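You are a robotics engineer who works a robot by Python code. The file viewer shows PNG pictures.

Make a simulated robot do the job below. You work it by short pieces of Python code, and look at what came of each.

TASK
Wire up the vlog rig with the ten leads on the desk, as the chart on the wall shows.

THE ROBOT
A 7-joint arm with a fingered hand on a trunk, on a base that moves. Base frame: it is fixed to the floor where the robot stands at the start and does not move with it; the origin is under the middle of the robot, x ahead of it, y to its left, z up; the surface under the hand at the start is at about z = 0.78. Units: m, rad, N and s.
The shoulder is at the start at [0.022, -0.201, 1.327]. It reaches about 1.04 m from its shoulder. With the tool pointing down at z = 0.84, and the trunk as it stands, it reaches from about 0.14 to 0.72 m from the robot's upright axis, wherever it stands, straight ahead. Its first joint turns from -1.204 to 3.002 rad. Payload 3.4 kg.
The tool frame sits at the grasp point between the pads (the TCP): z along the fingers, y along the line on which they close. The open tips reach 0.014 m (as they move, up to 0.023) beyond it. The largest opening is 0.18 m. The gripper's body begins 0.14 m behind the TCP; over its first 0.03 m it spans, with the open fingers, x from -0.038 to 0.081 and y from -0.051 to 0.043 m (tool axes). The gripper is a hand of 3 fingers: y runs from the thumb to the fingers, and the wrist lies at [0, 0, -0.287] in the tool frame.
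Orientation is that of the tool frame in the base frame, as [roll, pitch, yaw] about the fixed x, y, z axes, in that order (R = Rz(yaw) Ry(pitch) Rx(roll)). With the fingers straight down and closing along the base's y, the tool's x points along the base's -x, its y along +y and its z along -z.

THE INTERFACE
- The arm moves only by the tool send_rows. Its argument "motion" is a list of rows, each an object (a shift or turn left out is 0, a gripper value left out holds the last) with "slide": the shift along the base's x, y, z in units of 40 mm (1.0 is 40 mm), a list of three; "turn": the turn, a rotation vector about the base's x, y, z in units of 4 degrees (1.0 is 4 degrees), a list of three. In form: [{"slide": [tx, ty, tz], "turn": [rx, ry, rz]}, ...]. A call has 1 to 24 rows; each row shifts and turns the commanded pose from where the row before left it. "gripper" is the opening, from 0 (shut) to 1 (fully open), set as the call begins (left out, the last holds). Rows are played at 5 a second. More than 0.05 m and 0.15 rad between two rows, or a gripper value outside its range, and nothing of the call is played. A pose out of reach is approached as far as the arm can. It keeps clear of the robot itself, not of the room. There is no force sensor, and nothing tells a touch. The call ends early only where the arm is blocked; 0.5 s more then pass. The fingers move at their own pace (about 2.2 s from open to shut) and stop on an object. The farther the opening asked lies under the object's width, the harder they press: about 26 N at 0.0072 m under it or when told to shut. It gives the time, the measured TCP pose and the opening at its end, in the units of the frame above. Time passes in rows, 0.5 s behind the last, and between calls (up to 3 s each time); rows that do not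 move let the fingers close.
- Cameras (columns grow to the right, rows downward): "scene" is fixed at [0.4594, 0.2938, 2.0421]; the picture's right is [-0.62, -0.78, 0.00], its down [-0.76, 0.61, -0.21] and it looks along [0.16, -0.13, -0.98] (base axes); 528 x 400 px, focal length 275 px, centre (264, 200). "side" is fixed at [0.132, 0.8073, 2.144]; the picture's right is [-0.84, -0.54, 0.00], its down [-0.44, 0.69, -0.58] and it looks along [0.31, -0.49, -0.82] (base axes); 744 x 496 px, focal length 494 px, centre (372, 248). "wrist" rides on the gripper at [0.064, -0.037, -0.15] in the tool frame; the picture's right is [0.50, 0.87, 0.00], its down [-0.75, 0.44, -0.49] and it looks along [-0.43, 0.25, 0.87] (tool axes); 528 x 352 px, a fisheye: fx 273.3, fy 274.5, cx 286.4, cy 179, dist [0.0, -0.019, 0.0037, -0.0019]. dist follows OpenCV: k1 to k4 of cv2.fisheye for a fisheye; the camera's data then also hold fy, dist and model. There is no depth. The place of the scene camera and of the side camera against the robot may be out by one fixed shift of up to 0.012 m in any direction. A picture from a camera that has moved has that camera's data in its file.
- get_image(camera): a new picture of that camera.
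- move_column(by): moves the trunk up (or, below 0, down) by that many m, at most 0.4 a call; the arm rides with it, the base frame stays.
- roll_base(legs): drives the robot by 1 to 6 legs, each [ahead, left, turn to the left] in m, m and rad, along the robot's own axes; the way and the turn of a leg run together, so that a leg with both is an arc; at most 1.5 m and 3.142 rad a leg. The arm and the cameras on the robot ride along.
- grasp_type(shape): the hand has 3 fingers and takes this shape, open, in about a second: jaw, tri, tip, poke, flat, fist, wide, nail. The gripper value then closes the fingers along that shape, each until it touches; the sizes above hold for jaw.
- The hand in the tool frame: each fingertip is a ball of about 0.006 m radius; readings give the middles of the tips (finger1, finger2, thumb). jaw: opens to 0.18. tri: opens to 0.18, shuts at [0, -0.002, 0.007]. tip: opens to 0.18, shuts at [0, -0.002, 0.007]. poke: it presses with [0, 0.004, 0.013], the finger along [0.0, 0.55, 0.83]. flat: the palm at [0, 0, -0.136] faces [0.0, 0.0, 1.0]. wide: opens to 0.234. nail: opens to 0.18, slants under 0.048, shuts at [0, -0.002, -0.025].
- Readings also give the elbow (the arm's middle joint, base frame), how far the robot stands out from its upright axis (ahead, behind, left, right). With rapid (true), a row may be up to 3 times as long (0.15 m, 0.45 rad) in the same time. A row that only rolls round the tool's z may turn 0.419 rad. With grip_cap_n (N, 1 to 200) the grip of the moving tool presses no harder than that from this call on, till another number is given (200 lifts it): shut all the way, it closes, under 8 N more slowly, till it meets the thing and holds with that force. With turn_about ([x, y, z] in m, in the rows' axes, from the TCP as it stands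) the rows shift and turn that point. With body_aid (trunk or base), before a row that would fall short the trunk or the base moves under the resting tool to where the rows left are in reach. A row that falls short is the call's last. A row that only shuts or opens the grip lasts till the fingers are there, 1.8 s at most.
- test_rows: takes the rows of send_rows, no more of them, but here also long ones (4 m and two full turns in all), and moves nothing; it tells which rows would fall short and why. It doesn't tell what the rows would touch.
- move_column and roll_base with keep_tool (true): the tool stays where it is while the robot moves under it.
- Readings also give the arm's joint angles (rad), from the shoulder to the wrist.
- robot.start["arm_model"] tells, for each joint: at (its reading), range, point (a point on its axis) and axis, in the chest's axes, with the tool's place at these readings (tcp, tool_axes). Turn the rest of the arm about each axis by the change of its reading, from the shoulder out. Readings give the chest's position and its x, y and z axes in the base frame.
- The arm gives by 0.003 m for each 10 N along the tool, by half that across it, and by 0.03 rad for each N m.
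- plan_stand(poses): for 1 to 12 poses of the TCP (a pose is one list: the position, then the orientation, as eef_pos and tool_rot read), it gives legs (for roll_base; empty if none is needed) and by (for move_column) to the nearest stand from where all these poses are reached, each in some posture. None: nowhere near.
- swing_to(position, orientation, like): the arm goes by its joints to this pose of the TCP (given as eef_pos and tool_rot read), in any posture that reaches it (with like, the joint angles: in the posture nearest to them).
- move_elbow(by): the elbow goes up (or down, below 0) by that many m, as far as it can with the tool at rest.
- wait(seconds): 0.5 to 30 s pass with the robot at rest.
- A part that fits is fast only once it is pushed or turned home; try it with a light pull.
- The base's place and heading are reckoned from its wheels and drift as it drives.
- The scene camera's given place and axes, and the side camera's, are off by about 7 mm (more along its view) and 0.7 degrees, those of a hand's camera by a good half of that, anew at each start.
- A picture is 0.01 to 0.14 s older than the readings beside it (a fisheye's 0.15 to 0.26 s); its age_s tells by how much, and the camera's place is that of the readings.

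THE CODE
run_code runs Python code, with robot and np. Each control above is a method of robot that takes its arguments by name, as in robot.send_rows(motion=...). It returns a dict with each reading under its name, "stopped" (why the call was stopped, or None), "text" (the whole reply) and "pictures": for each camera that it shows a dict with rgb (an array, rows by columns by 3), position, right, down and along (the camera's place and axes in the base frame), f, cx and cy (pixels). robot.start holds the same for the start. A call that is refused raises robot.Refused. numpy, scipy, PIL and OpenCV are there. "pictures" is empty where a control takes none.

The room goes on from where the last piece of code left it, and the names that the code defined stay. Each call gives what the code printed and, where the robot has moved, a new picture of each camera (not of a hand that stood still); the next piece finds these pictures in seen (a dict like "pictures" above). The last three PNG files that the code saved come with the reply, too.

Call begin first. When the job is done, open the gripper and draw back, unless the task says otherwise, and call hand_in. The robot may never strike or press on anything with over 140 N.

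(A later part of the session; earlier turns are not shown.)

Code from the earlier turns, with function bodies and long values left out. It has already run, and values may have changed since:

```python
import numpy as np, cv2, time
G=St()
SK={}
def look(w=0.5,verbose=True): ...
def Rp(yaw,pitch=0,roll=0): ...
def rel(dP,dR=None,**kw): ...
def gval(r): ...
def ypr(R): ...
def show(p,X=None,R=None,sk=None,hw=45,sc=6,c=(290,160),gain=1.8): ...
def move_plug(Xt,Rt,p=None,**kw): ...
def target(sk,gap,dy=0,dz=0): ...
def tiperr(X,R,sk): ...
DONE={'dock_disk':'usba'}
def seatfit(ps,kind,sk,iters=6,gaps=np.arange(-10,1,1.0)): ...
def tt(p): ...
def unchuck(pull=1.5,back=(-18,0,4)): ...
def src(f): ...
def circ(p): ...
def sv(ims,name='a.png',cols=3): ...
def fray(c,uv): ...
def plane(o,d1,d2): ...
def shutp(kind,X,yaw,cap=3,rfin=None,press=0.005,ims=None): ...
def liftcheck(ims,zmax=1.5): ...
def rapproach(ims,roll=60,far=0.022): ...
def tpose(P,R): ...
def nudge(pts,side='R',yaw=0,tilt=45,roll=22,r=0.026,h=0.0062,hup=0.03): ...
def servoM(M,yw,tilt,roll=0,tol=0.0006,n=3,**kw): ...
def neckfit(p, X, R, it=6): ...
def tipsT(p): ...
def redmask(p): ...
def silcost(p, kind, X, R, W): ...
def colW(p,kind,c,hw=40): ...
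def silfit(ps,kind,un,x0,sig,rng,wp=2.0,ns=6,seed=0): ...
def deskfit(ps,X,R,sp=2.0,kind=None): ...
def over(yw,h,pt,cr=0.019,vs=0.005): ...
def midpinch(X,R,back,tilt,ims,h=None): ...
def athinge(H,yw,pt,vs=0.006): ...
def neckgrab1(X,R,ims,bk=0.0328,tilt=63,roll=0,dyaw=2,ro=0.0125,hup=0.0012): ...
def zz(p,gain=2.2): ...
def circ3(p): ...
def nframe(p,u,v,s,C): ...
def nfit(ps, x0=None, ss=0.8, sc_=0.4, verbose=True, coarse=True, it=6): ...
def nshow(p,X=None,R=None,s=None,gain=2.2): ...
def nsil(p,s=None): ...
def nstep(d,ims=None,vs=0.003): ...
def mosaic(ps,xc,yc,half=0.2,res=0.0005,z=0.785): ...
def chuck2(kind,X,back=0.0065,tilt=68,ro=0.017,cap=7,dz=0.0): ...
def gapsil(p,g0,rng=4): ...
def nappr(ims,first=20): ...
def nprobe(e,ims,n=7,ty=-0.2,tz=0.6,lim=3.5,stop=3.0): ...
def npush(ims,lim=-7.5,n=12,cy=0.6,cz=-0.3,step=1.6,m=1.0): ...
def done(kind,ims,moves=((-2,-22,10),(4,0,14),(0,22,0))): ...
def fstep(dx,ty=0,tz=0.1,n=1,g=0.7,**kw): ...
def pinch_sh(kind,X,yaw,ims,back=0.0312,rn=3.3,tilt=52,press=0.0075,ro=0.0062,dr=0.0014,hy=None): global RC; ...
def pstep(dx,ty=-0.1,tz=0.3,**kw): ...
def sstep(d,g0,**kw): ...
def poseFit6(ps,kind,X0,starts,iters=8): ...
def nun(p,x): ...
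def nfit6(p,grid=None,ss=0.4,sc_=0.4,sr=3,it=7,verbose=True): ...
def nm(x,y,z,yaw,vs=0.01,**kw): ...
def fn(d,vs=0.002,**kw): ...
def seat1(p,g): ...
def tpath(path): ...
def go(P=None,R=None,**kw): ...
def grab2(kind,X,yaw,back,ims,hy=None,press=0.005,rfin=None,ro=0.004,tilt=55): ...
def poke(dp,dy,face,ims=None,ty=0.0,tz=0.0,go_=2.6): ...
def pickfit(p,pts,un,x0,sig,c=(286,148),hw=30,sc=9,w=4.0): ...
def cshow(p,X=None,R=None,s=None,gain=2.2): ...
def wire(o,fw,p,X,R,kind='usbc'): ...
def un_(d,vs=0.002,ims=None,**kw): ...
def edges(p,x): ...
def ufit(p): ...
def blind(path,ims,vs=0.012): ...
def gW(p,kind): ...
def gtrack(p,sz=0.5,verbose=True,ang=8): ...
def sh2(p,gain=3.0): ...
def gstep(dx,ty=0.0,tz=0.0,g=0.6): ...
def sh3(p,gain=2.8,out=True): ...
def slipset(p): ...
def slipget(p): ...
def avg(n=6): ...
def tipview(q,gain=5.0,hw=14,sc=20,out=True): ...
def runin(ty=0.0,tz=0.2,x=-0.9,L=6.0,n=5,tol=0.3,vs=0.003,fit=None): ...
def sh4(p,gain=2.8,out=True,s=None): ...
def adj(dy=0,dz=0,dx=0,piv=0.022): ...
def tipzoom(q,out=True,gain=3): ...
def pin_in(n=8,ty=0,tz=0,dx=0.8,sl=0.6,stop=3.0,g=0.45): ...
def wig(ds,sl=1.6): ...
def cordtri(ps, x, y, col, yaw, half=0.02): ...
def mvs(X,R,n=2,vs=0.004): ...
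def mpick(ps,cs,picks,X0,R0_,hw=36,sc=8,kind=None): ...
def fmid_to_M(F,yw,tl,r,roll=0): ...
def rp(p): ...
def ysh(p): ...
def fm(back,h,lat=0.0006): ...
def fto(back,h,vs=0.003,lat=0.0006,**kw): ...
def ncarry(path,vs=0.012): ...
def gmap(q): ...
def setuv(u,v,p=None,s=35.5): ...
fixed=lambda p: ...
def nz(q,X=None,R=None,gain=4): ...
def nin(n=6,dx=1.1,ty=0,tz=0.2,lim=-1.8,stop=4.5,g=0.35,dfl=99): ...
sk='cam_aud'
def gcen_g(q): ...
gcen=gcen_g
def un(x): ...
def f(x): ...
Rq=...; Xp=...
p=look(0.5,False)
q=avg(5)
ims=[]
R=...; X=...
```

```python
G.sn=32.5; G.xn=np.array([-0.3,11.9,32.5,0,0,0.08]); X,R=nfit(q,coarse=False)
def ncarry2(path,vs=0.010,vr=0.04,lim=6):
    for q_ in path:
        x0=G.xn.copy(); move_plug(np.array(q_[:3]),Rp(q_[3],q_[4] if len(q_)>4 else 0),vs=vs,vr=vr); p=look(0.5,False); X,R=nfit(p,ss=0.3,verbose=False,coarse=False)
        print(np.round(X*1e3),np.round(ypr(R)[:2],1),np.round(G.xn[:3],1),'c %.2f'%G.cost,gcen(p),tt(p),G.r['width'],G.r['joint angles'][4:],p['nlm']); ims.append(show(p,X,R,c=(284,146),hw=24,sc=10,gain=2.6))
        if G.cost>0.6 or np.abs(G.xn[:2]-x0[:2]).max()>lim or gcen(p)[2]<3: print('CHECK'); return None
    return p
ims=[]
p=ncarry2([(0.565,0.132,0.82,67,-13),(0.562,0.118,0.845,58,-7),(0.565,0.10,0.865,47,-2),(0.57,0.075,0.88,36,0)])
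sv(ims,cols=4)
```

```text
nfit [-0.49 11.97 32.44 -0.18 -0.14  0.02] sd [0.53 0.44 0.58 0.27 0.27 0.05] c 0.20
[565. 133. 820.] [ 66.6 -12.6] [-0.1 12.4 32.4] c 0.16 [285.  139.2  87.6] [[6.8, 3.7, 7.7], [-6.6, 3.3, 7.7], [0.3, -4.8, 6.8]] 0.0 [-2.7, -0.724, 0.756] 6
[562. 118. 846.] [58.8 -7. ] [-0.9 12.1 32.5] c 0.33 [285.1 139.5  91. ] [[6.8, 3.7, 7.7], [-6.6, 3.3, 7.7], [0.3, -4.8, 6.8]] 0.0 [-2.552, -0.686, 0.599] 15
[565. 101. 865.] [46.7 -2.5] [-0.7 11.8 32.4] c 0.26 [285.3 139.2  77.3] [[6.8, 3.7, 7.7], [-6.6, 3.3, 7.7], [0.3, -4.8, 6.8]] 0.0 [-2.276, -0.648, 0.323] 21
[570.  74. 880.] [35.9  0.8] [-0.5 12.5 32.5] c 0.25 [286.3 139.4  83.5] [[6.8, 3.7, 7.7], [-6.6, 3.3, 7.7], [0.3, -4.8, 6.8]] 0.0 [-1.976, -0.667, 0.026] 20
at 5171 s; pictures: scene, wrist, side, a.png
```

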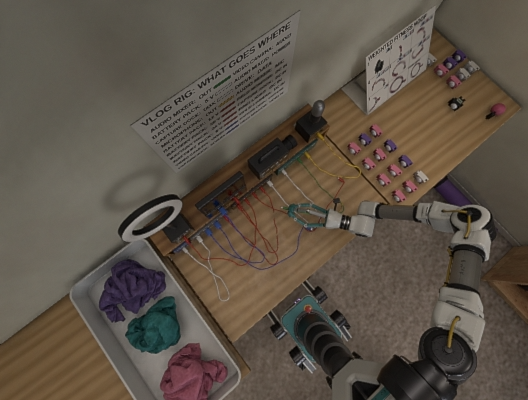

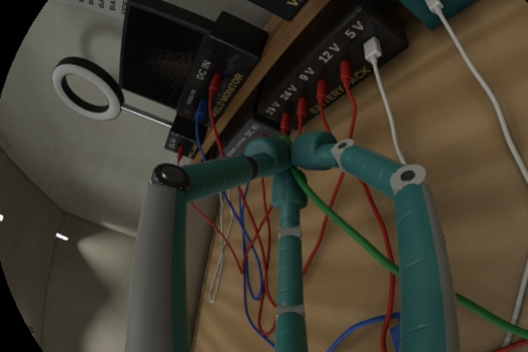

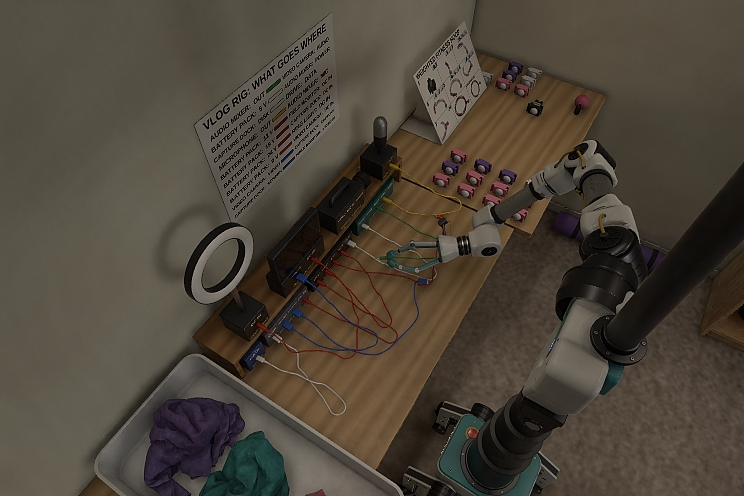

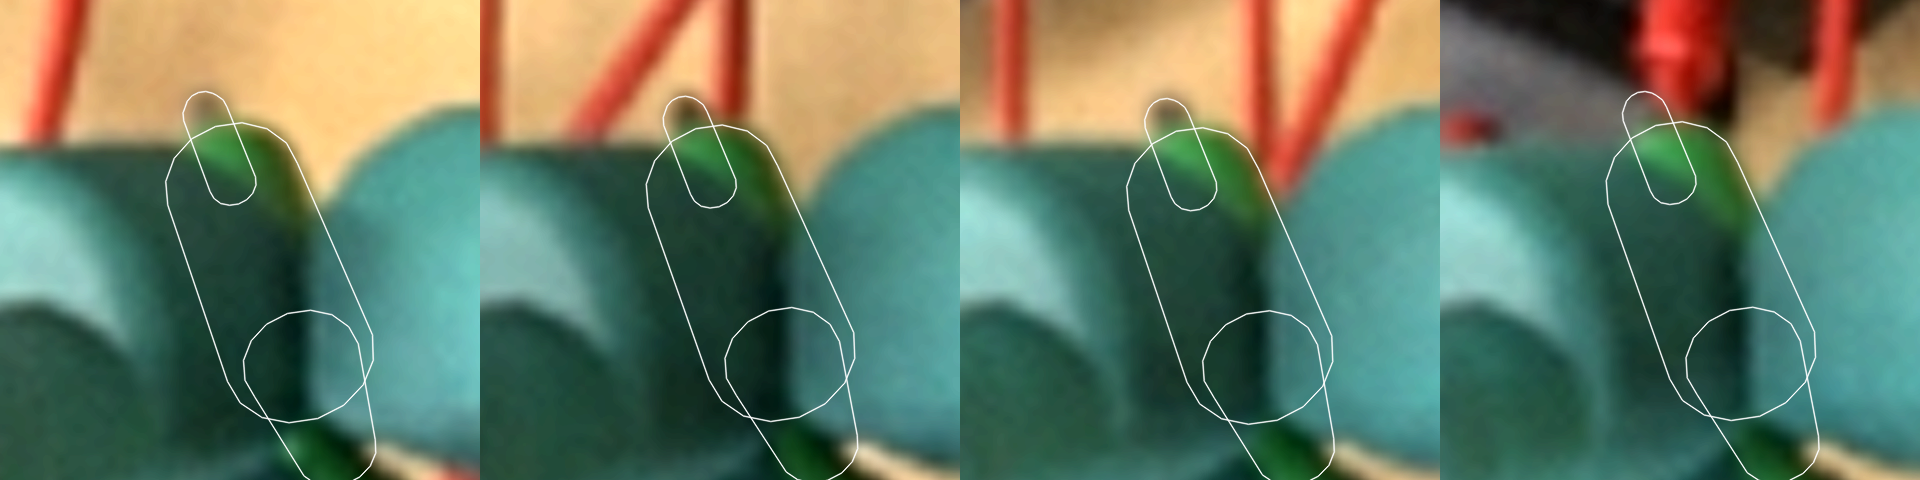

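```python
setuv(-0.5,12.0,s=32.5); H_G1=G.H; ims=[]
def ncarry3(path,vs=0.010,vr=0.04):
    for q_ in path:
        move_plug(np.array(q_[:3]),Rp(q_[3],q_[4] if len(q_)>4 else 0),vs=vs,vr=vr); p=look(0.5,False); X,R=fixed(p)
        print(np.round(X*1e3),np.round(ypr(R),1),gcen(p),tt(p),G.r['width'],G.r['joint angles'][4:],p['nlm']); ims.append(show(p,X,R,c=(284,146),hw=24,sc=10,gain=3))
        if gcen(p)[2]<3: print('CHECK'); return None
    return p
S_=SK[sk]; print(S_)
p=ncarry3([(0.58,0.04,0.895,24,0),(0.60,0.0,0.91,12,0),(0.635,-0.035,0.925,2,0),(S_[0]-0.0137-0.025,S_[1],S_[2],0.5,0)])
sv(ims,cols=4)
```

```text
[ 0.7222 -0.0472  0.9311]
[582.  39. 894.] [23.9  0.  -0. ] [286.3 138.6  91.8] [[6.8, 3.7, 7.7], [-6.6, 3.3, 7.7], [0.3, -4.8, 6.8]] 0.0 [-1.606, -0.707, -0.307] 18
[599.   1. 911.] [12.2 -0.1 -0. ] [285.9 138.5  97.5] [[6.8, 3.7, 7.7], [-6.6, 3.3, 7.7], [0.3, -4.8, 6.8]] 0.0 [-1.278, -0.819, -0.579] 24
[636. -35. 923.] [2.  0.  0.1] [285.8 139.3  77.5] [[6.8, 3.7, 7.7], [-6.6, 3.3, 7.7], [0.3, -4.8, 6.8]] 0.0 [-1.021, -0.915, -0.75] 24
[682. -46. 932.] [ 0.6  0.3 -0.1] [286.3 138.4 102.1] [[6.8, 3.7, 7.7], [-6.6, 3.3, 7.7], [0.3, -4.8, 6.8]] 0.0 [-0.958, -0.852, -0.771] 22
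at 5180 s; pictures: scene, wrist, side, a.png
```

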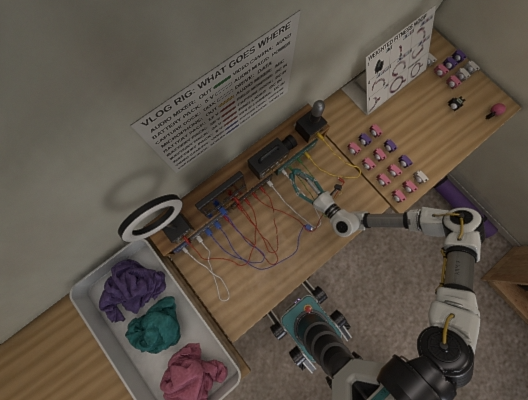

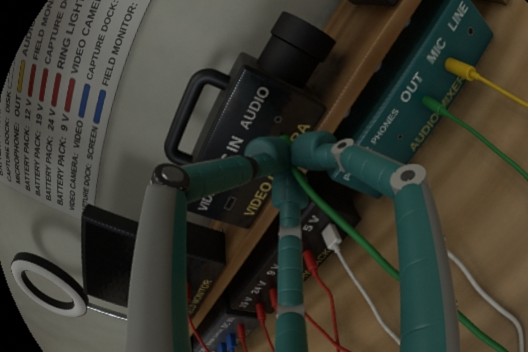

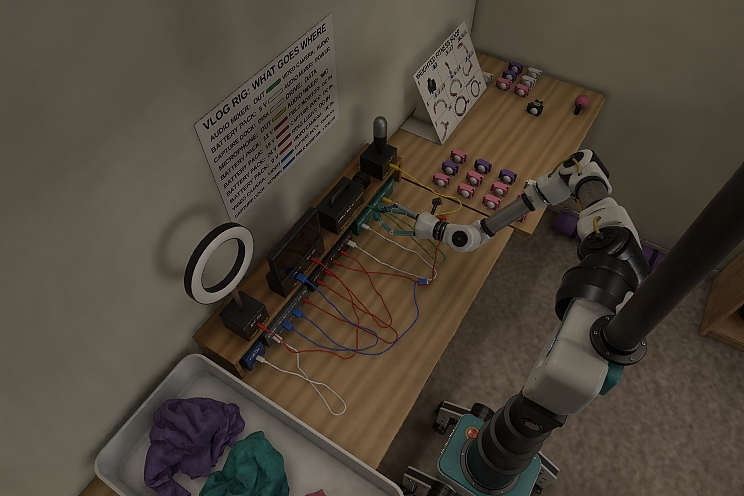

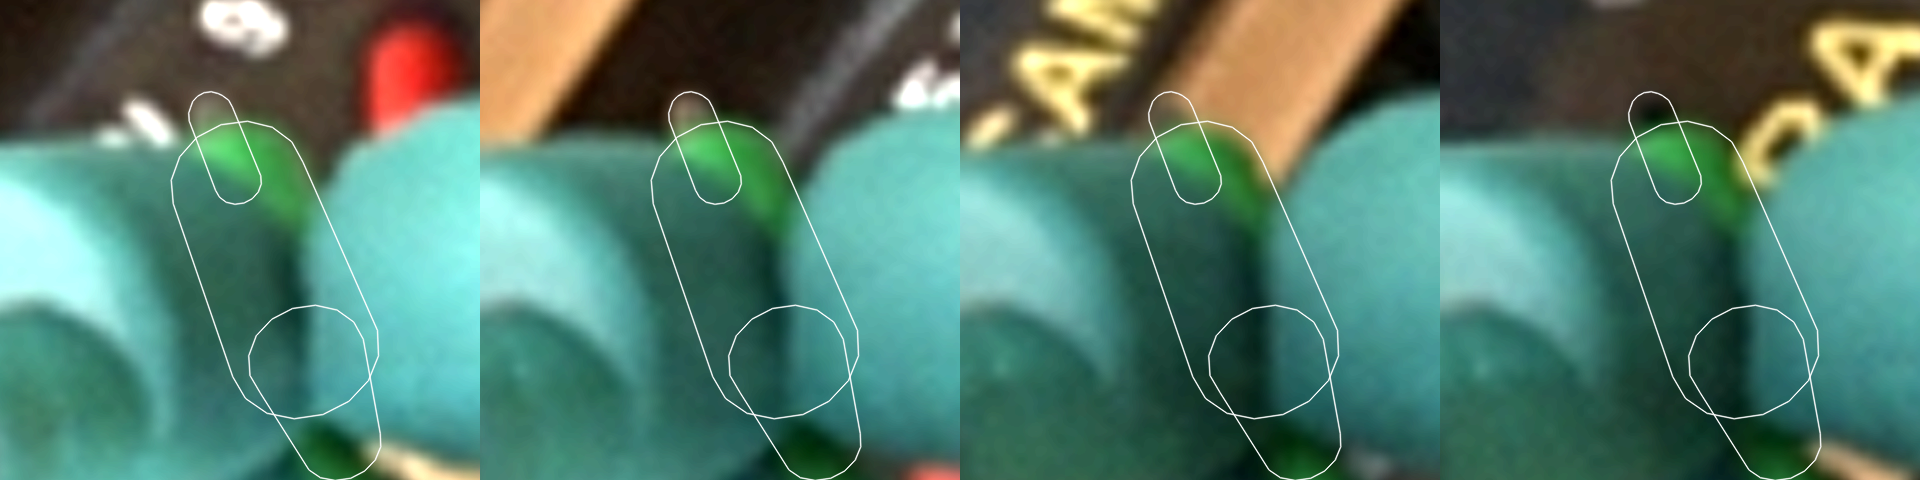

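```python
q=avg(5); X,R=fixed(q); ims=[show(q,X,R,sk,c=(282,128),hw=20,sc=16,gain=4.5)]
move_plug(*target(sk,0.008),vs=0.005); q=avg(5); X,R=fixed(q); print(np.round(tiperr(X,R,sk),2),gcen(q)); ims.append(show(q,X,R,sk,c=(282,128),hw=20,sc=16,gain=4.5))
ims.append(show(q,None,None,None,c=(282,128),hw=20,sc=16,gain=4.5))
sv(ims)
```

```text
[-8.22  0.09 -0.17] [286.3 138.3 102.1]
at 5182 s; pictures: scene, wrist, side, a.png
```

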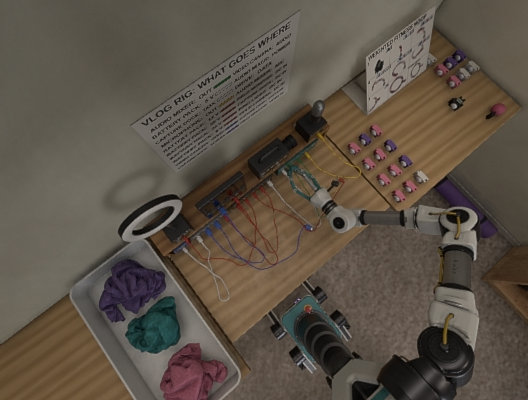

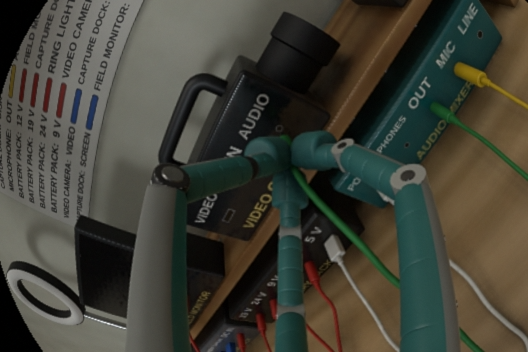

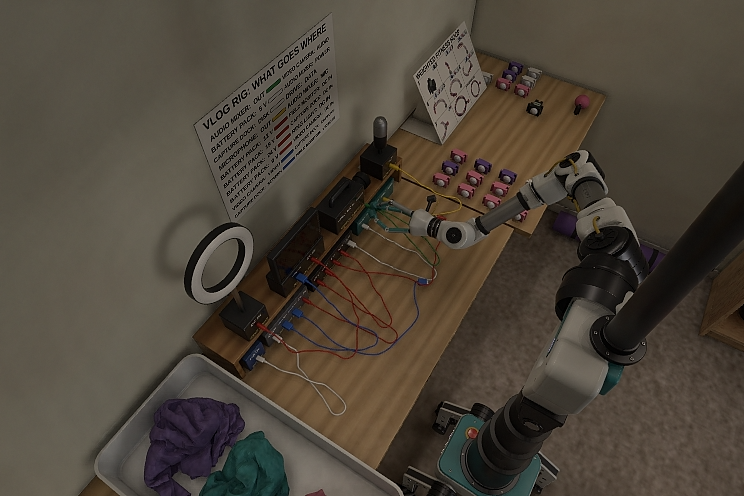

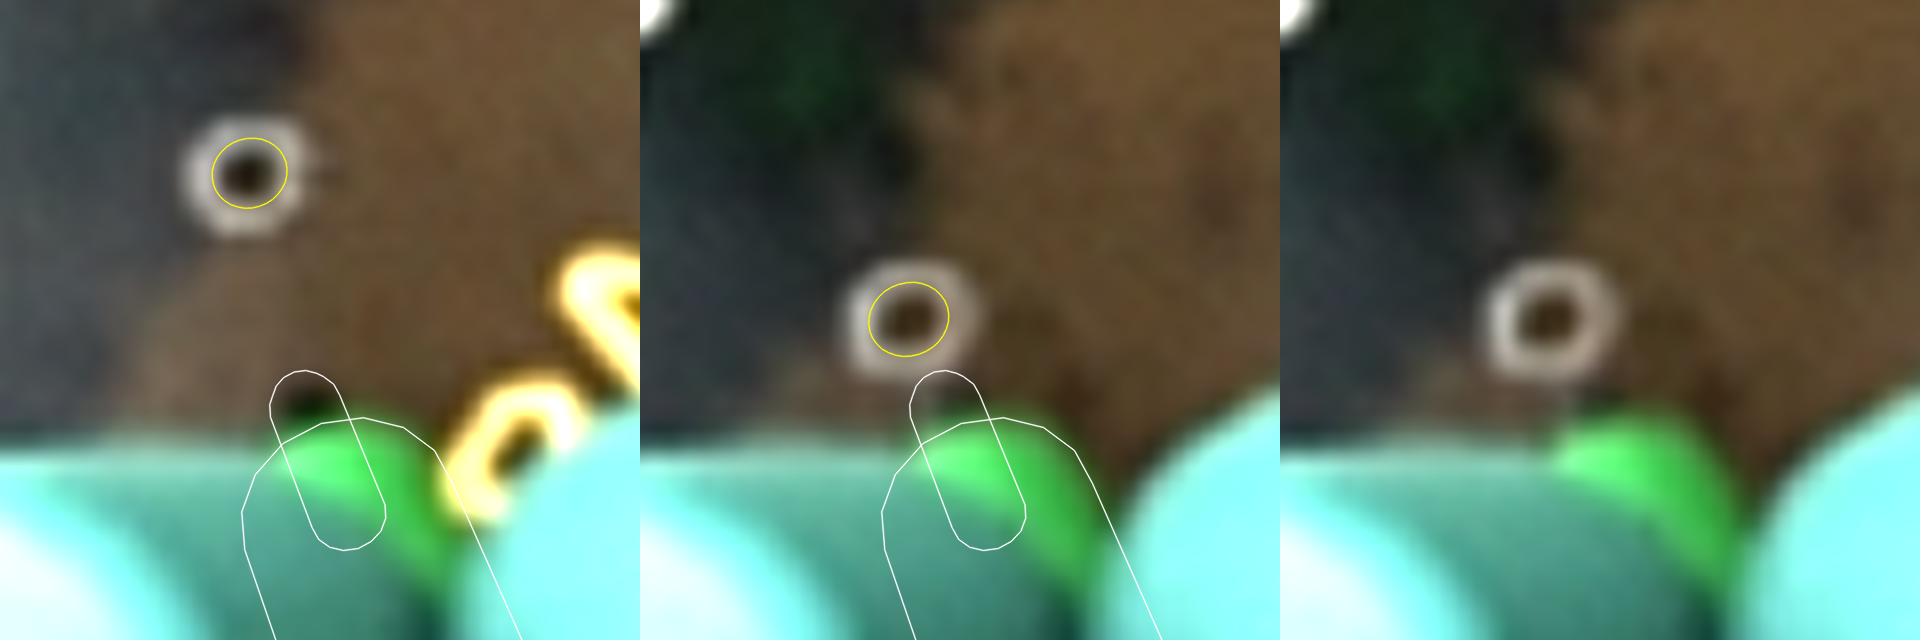

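```python
ims=[]
p,e=runin(ty=0,tz=0.1,x=-1.4,fit=fixed); q=avg(4); ims.append(nz(q,*fixed(q))); ims.append(nz(q))
q=nin(n=5,dx=1.1,ty=0,tz=0.1,lim=-1.8,stop=4.5,dfl=1.2)
sv(ims,cols=3)
```

```text
run 0 [-0.43 -0.35  0.28] [[6.8, 3.7, 7.7], [-6.6, 3.3, 7.7], [0.3, -4.8, 6.8]] 
run 1 [-1.87 -0.35 -0.15] [[6.8, 3.7, 7.7], [-6.6, 3.3, 7.7], [0.3, -4.8, 6.8]] 
run 2 [-2.1  -0.69 -0.11] [[6.8, 3.7, 7.7], [-6.6, 3.3, 7.7], [0.3, -4.8, 6.8]] 
run 3 [-1.34 -0.44 -0.91] [[6.6, 3.0, 7.0], [-6.6, 3.3, 7.7], [0.3, -4.8, 6.8]] 
run 4 [-1.67  0.72  1.08] [[6.6, 3.0, 7.0], [-6.6, 3.3, 7.7], [0.3, -4.8, 6.8]] 
[-0.7 -0.3  0.3] lag [-0.1 -0.7 -0.4] [286.5 138.3  97.6] [[6.6, 3.0, 7.0], [-6.6, 3.3, 7.7], [0.3, -4.8, 6.8]] 0.0
[1.2 0.2 0.8] lag [ 0.7 -0.4  0.1] [286.5 138.4  98.1] [[6.6, 3.0, 7.0], [-6.6, 3.3, 7.7], [0.3, -4.8, 6.8]] 0.0
[1.7 1.  0.4] lag [ 0.1  0.5 -0. ] [286.5 137.8 118.5] [[6.6, 3.0, 7.0], [-6.6, 3.3, 7.7], [0.3, -4.8, 6.8]] 0.0
[2.9 0.6 0.8] lag [0.1 0.5 0.5] [286.8 137.8 104.4] [[6.6, 3.0, 7.0], [-6.6, 3.3, 7.7], [0.3, -4.8, 6.8]] 0.0
[3.6 0.2 1.1] lag [-0.2  0.3  1.1] [287.  138.3  93.7] [[6.6, 3.0, 7.0], [-6.6, 3.3, 7.7], [0.3, -4.8, 6.8]] 0.0
at 5199 s; pictures: scene, wrist, side, a.png
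```

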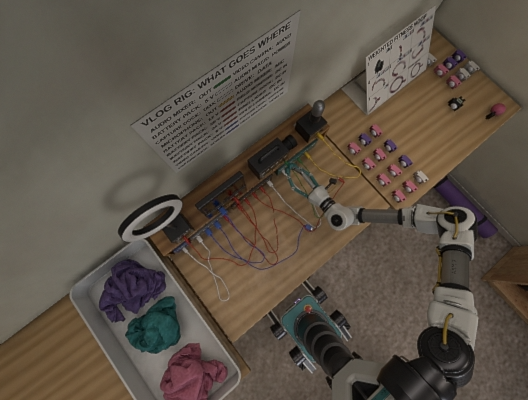

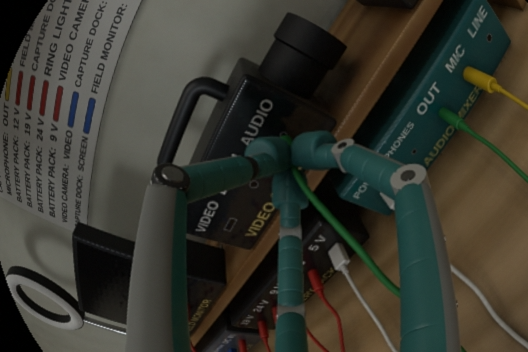

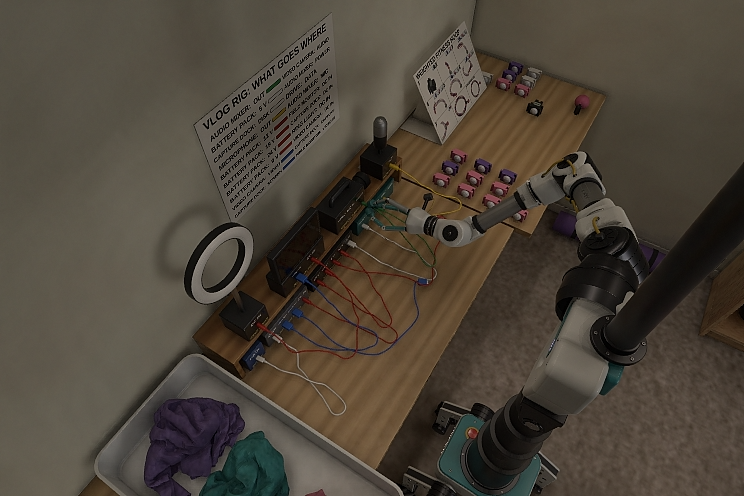

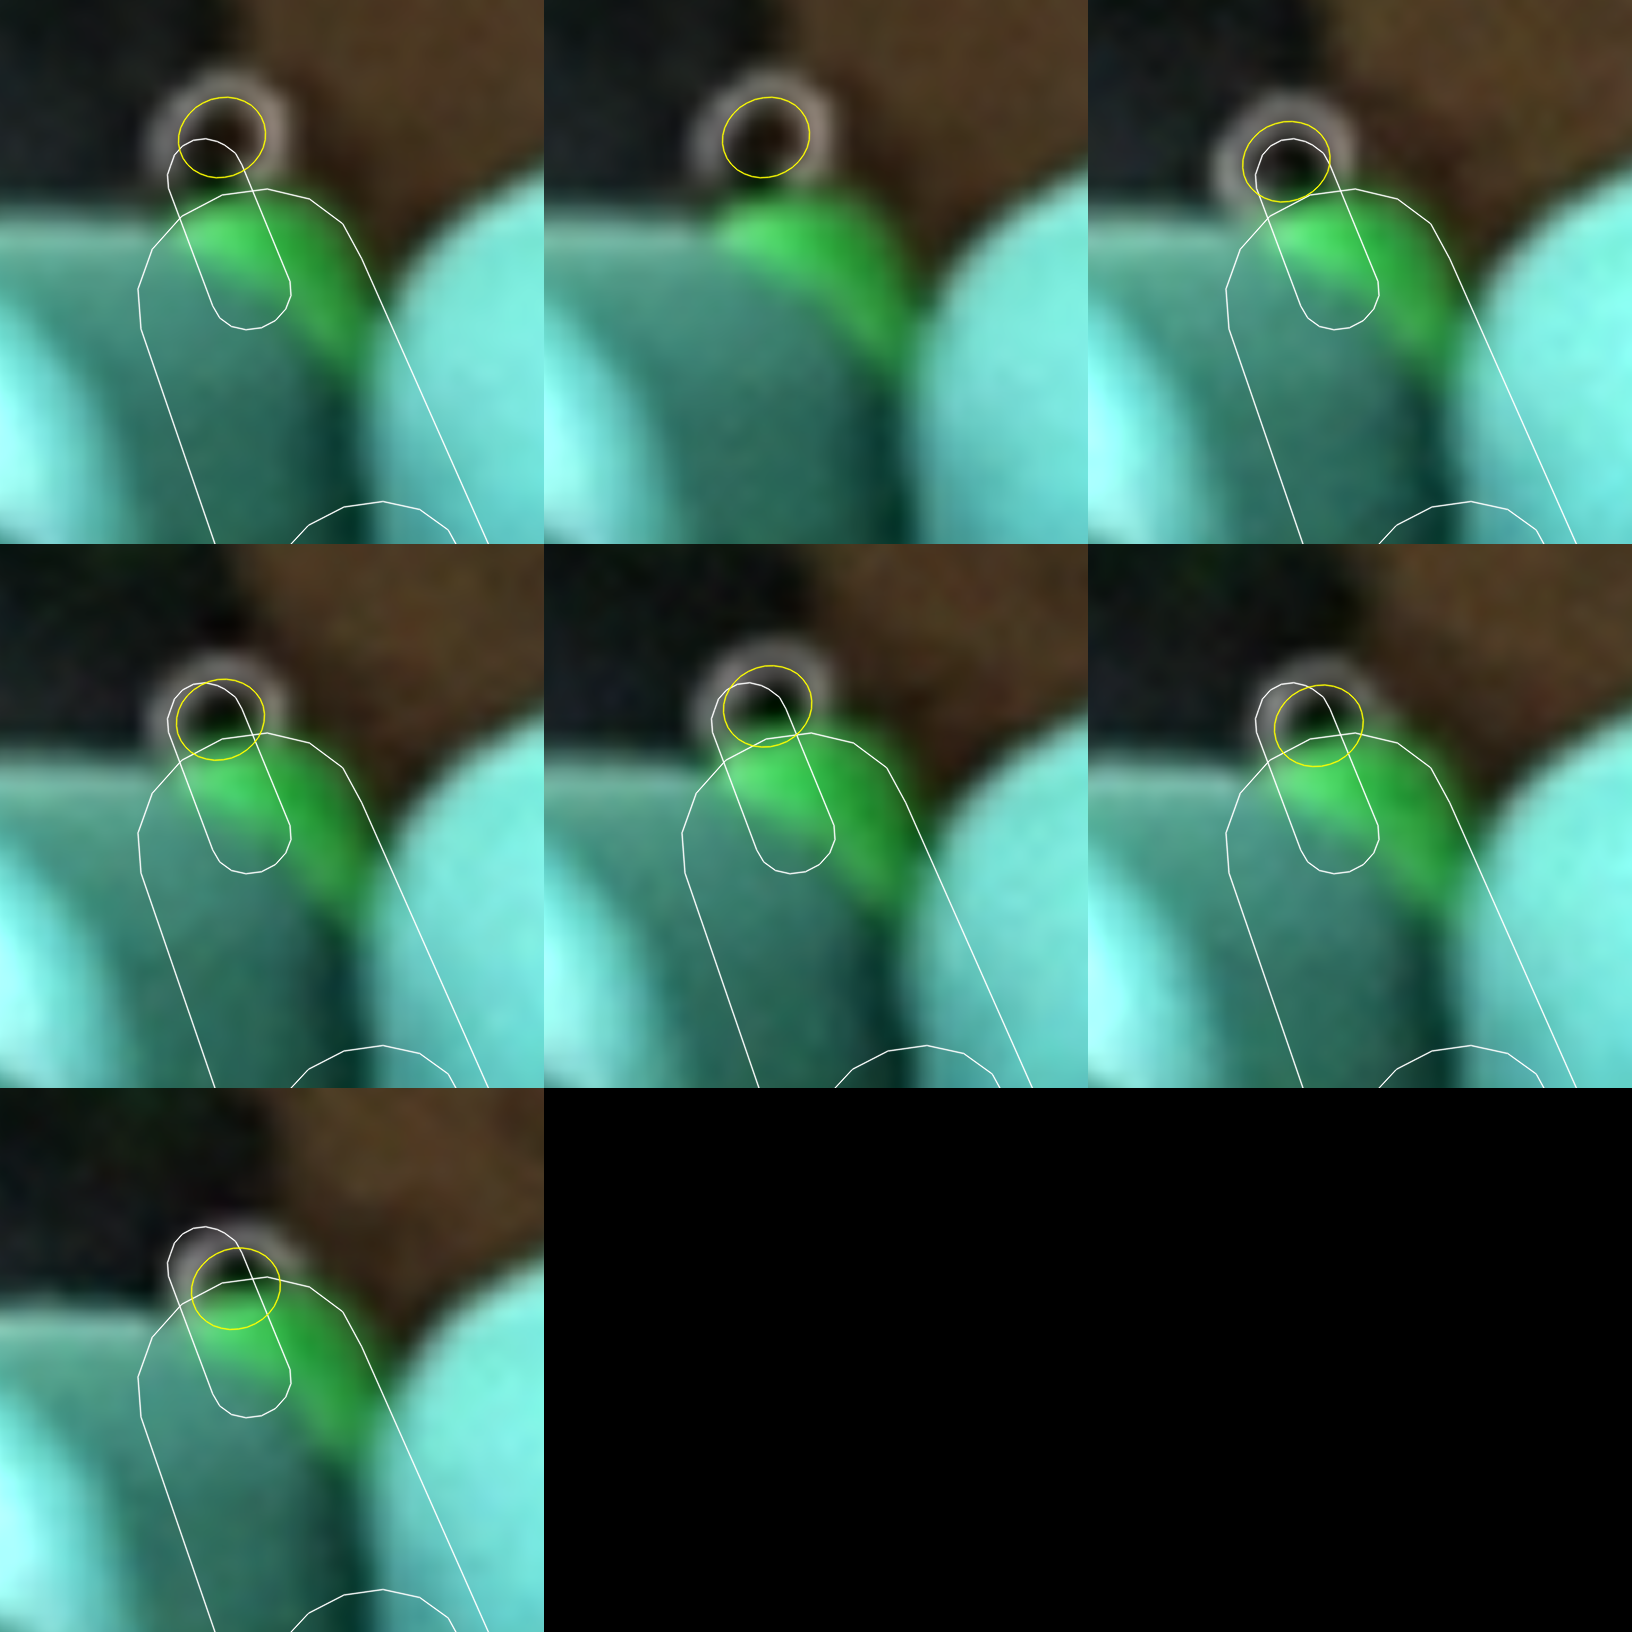

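```python
ims=[]
q=nin(n=6,dx=1.2,ty=0,tz=0.2,lim=-2.5,stop=10,dfl=1.6,g=0.45)
sv(ims,cols=3)
```

```text
[ 4.5 -0.5  0.2] lag [-0.5 -0.3  0.5] [286.5 138.6  85.8] [[6.6, 3.0, 7.0], [-6.4, 5.0, 8.3], [0.3, -4.8, 6.8]] 0.0
[ 5.1 -0.1  0.2] lag [-1.2 -0.2  0.6] [286.9 138.5  91.4] [[6.6, 3.0, 7.0], [-6.4, 5.0, 8.3], [0.3, -4.8, 6.8]] 0.0
[7.3 0.4 0.2] lag [-0.2  0.3  0.6] [286.3 137.6 106. ] [[6.6, 3.0, 7.0], [-6.4, 5.0, 8.3], [0.3, -4.8, 6.8]] 0.0
[ 7.8 -0.1 -0.1] lag [-0.8 -0.   0.3] [286.3 137.6  99.6] [[6.6, 3.0, 7.0], [-6.4, 5.0, 8.3], [0.3, -4.8, 6.8]] 0.0
[ 8.4 -0.2  0.4] lag [-1.4 -0.2  0.6] [286.8 138.   95.3] [[6.6, 3.0, 7.0], [-6.4, 5.0, 8.3], [0.3, -4.8, 6.8]] 0.0001
[9.  0.  0.1] lag [-2.  -0.   0.5] [286.5 137.5 101.2] [[6.6, 3.0, 7.0], [-6.4, 5.0, 8.3], [-0.8, -3.9, 7.5]] 0.0002
at 5205 s; pictures: scene, wrist, side, a.png
```

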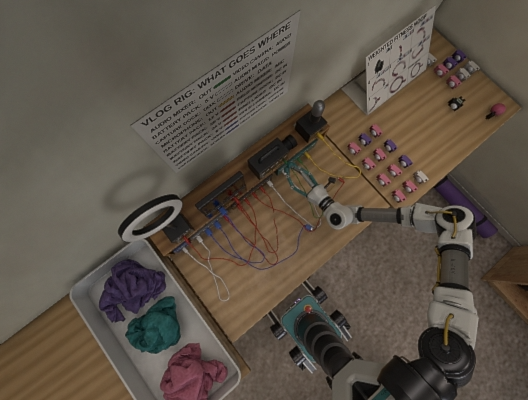

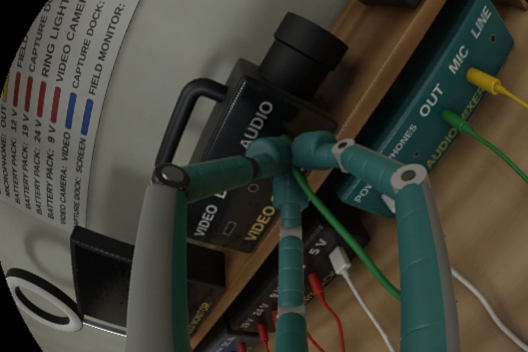

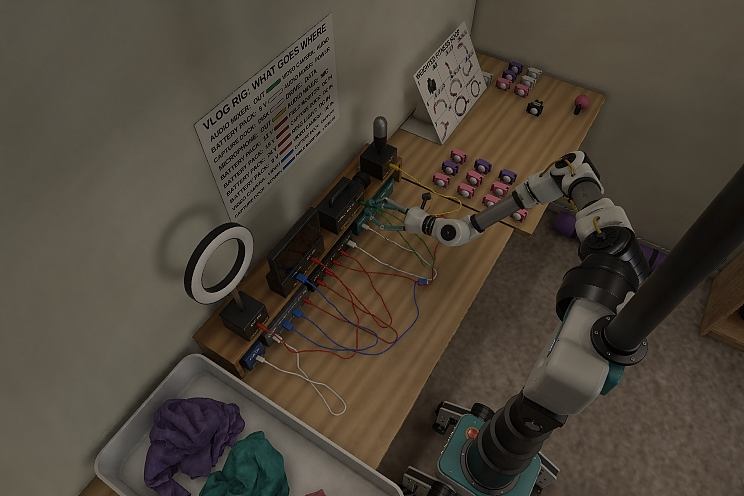

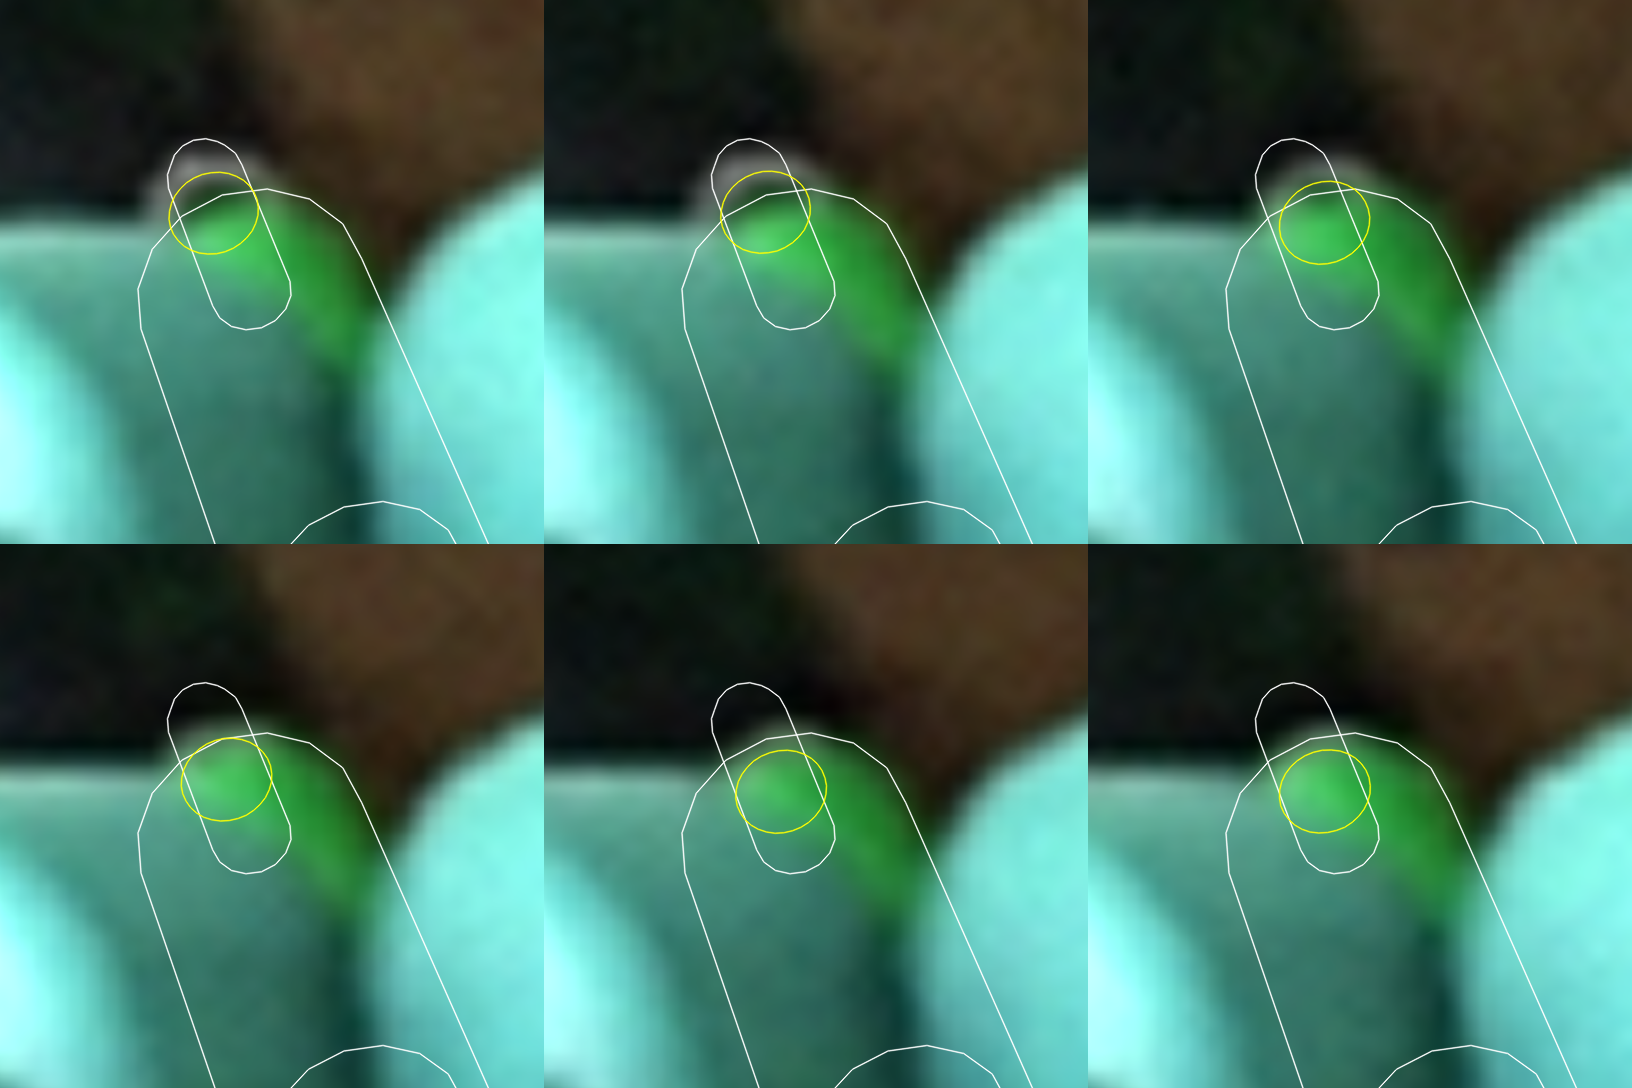

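```python
ims=[]
q=nin(n=12,dx=1.4,ty=0,tz=0.2,lim=-7.8,stop=18.5,dfl=3,g=0.4)
sv(ims[-6:],cols=3)
```

```text
[ 9.5 -0.3  0.2] lag [-2.9 -0.3  0.5] [286.2 137.2 103.5] [[6.6, 3.0, 7.0], [-6.4, 5.0, 8.3], [-0.8, -3.9, 7.5]] 0.0004
[10.7  0.3 -0.3] lag [-3.1  0.1  0.1] [286.3 137.6 113.2] [[6.6, 3.0, 7.0], [-6.4, 5.0, 8.3], [-0.2, -3.8, 6.3]] 0.001
[11.5 -0.1 -0.4] lag [-3.7 -0.2 -0.2] [286.7 138.1  90.3] [[6.6, 3.0, 7.0], [-6.4, 6.3, 7.1], [0.1, -2.6, 6.6]] 0.0008
[13.4 -0.   0.8] lag [-3.2 -0.1  0.8] [287.1 137.8  71.2] [[7.0, 3.1, 7.3], [-6.7, 3.0, 7.0], [-0.2, -1.9, 6.9]] 0.001
[13.6  0.   0.4] lag [-4.4 -0.   0.6] [287.2 138.1  68.3] [[7.0, 3.1, 7.3], [-6.7, 3.0, 7.0], [-0.2, -1.9, 6.9]] 0.0011
[13.9  0.2  0.3] lag [-5.6  0.1  0.6] [286.7 138.   77.3] [[7.0, 3.1, 7.3], [-6.7, 3.0, 7.0], [0.3, -2.7, 5.0]] 0.0009
[14.2  0.3  0.5] lag [-6.6  0.4  0.9] [287.4 138.   76. ] [[7.0, 3.1, 7.3], [-6.7, 3.0, 7.0], [0.2, -0.6, 4.8]] 0.0013
[14.4  0.3  0.4] lag [-7.8  0.4  0.9] [287.1 138.   79.6] [[7.0, 3.1, 7.3], [-6.7, 3.0, 7.0], [0.2, -0.6, 4.8]] 0.0012
at 5213 s; pictures: scene, wrist, side, a.png
```

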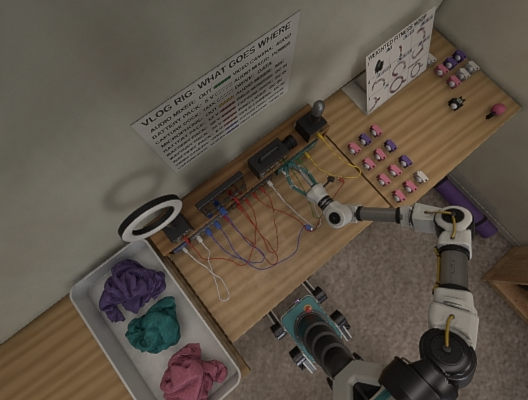

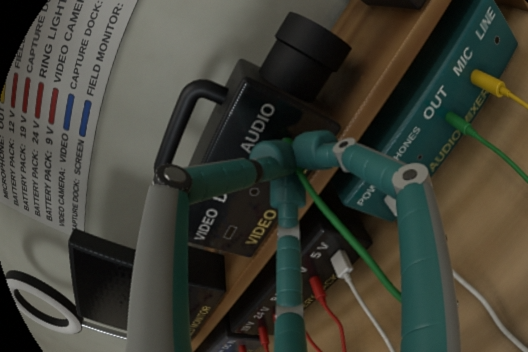

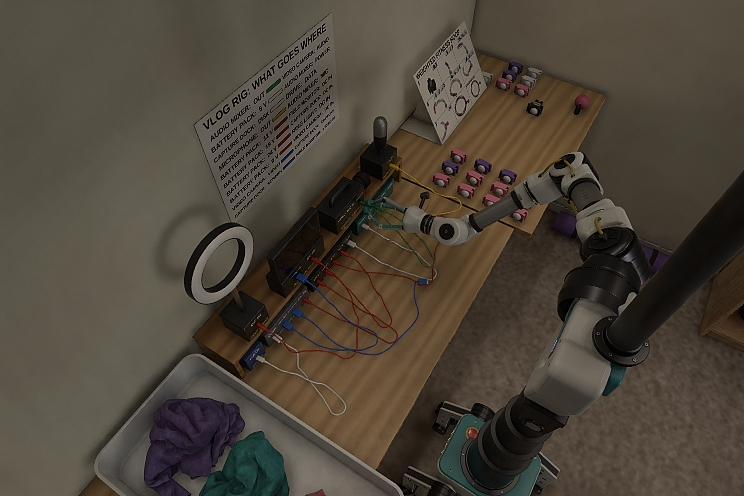

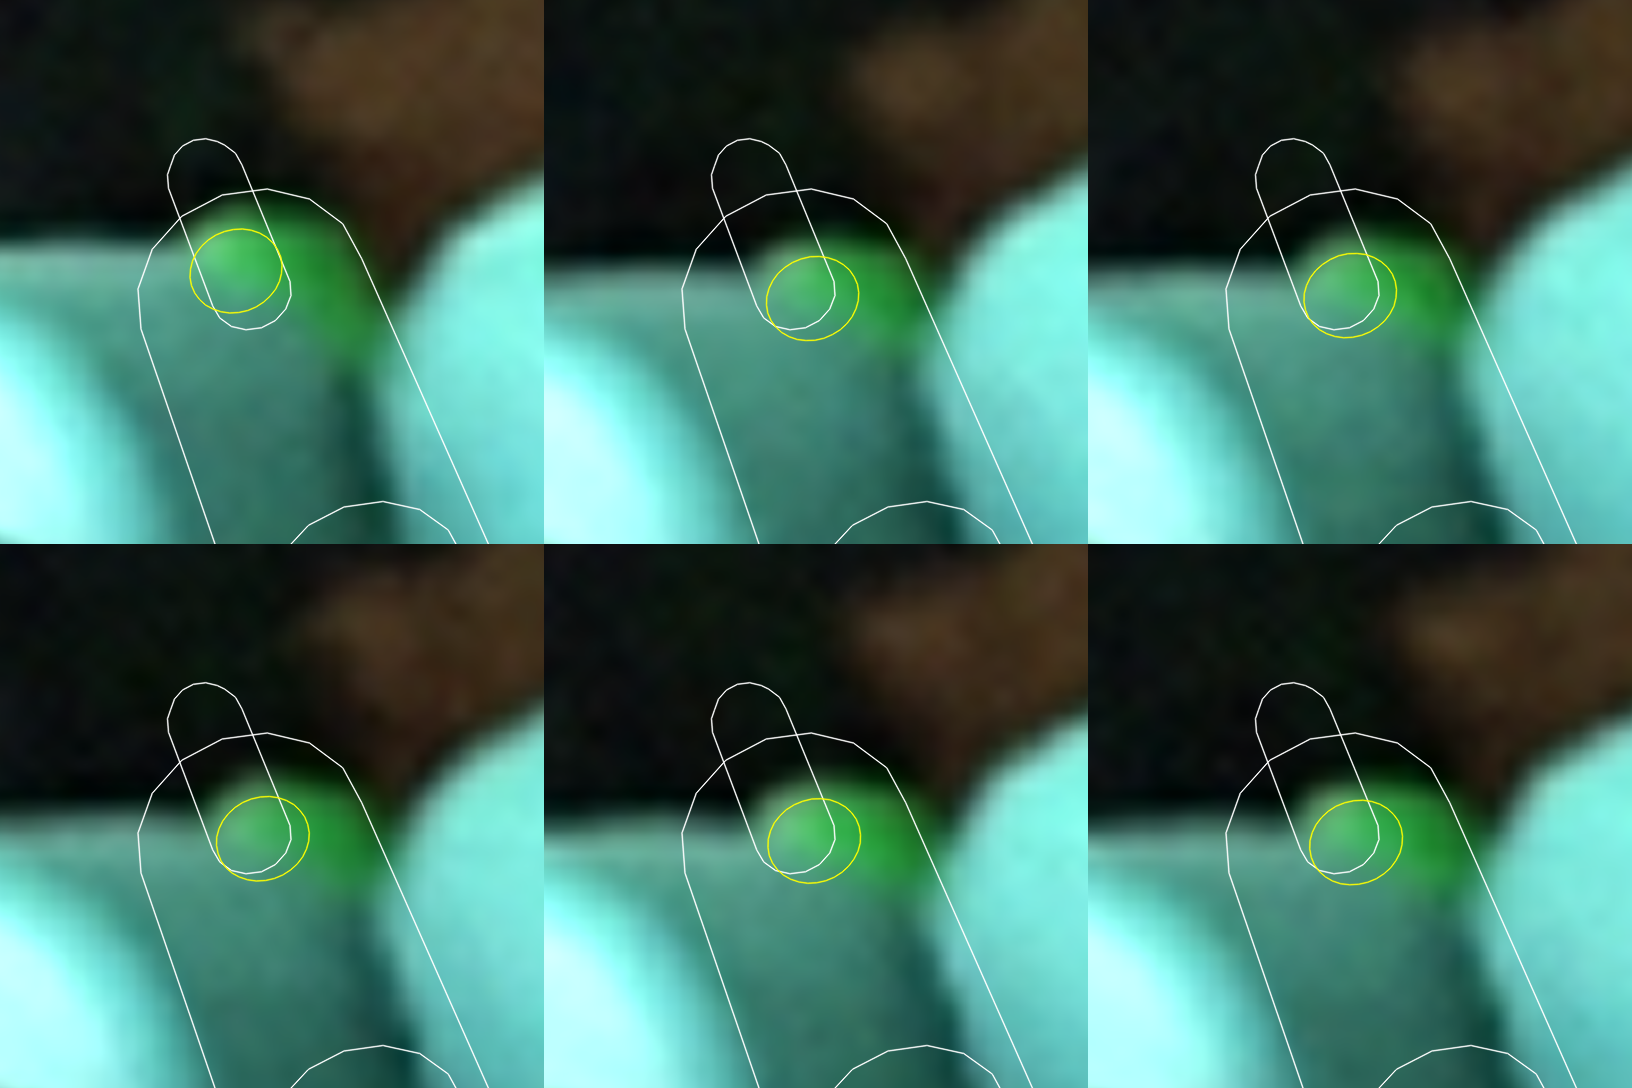

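```python
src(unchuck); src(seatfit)
ims=[]; x=done('aux',ims,moves=((-2,-10,12),(2,-6,14),(0,14,0))); print(x, len(DONE)); sv(ims)
```

```text
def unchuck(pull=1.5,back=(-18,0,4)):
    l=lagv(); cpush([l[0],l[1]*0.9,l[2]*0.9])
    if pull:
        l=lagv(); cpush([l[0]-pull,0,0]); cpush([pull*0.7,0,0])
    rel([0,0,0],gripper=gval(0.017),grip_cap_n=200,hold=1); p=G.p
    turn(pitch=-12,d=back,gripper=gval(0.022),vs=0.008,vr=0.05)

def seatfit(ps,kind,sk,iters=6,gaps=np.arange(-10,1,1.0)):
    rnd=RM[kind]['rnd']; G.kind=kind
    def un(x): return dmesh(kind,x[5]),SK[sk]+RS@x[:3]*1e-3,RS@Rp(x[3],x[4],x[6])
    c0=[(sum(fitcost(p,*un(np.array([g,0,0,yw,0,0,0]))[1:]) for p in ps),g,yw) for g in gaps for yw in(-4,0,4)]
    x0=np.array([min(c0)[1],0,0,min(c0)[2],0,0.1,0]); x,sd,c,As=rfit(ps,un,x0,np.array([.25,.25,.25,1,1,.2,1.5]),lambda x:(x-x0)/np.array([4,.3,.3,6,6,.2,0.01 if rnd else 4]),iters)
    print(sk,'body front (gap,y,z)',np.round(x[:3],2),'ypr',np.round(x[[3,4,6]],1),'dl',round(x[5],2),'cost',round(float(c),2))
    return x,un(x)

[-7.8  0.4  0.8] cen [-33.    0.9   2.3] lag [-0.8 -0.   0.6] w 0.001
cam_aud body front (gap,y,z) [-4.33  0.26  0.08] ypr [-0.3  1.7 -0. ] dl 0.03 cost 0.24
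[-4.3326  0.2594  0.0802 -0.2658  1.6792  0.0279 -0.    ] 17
at 5222 s; pictures: scene, wrist, side, a.png
```

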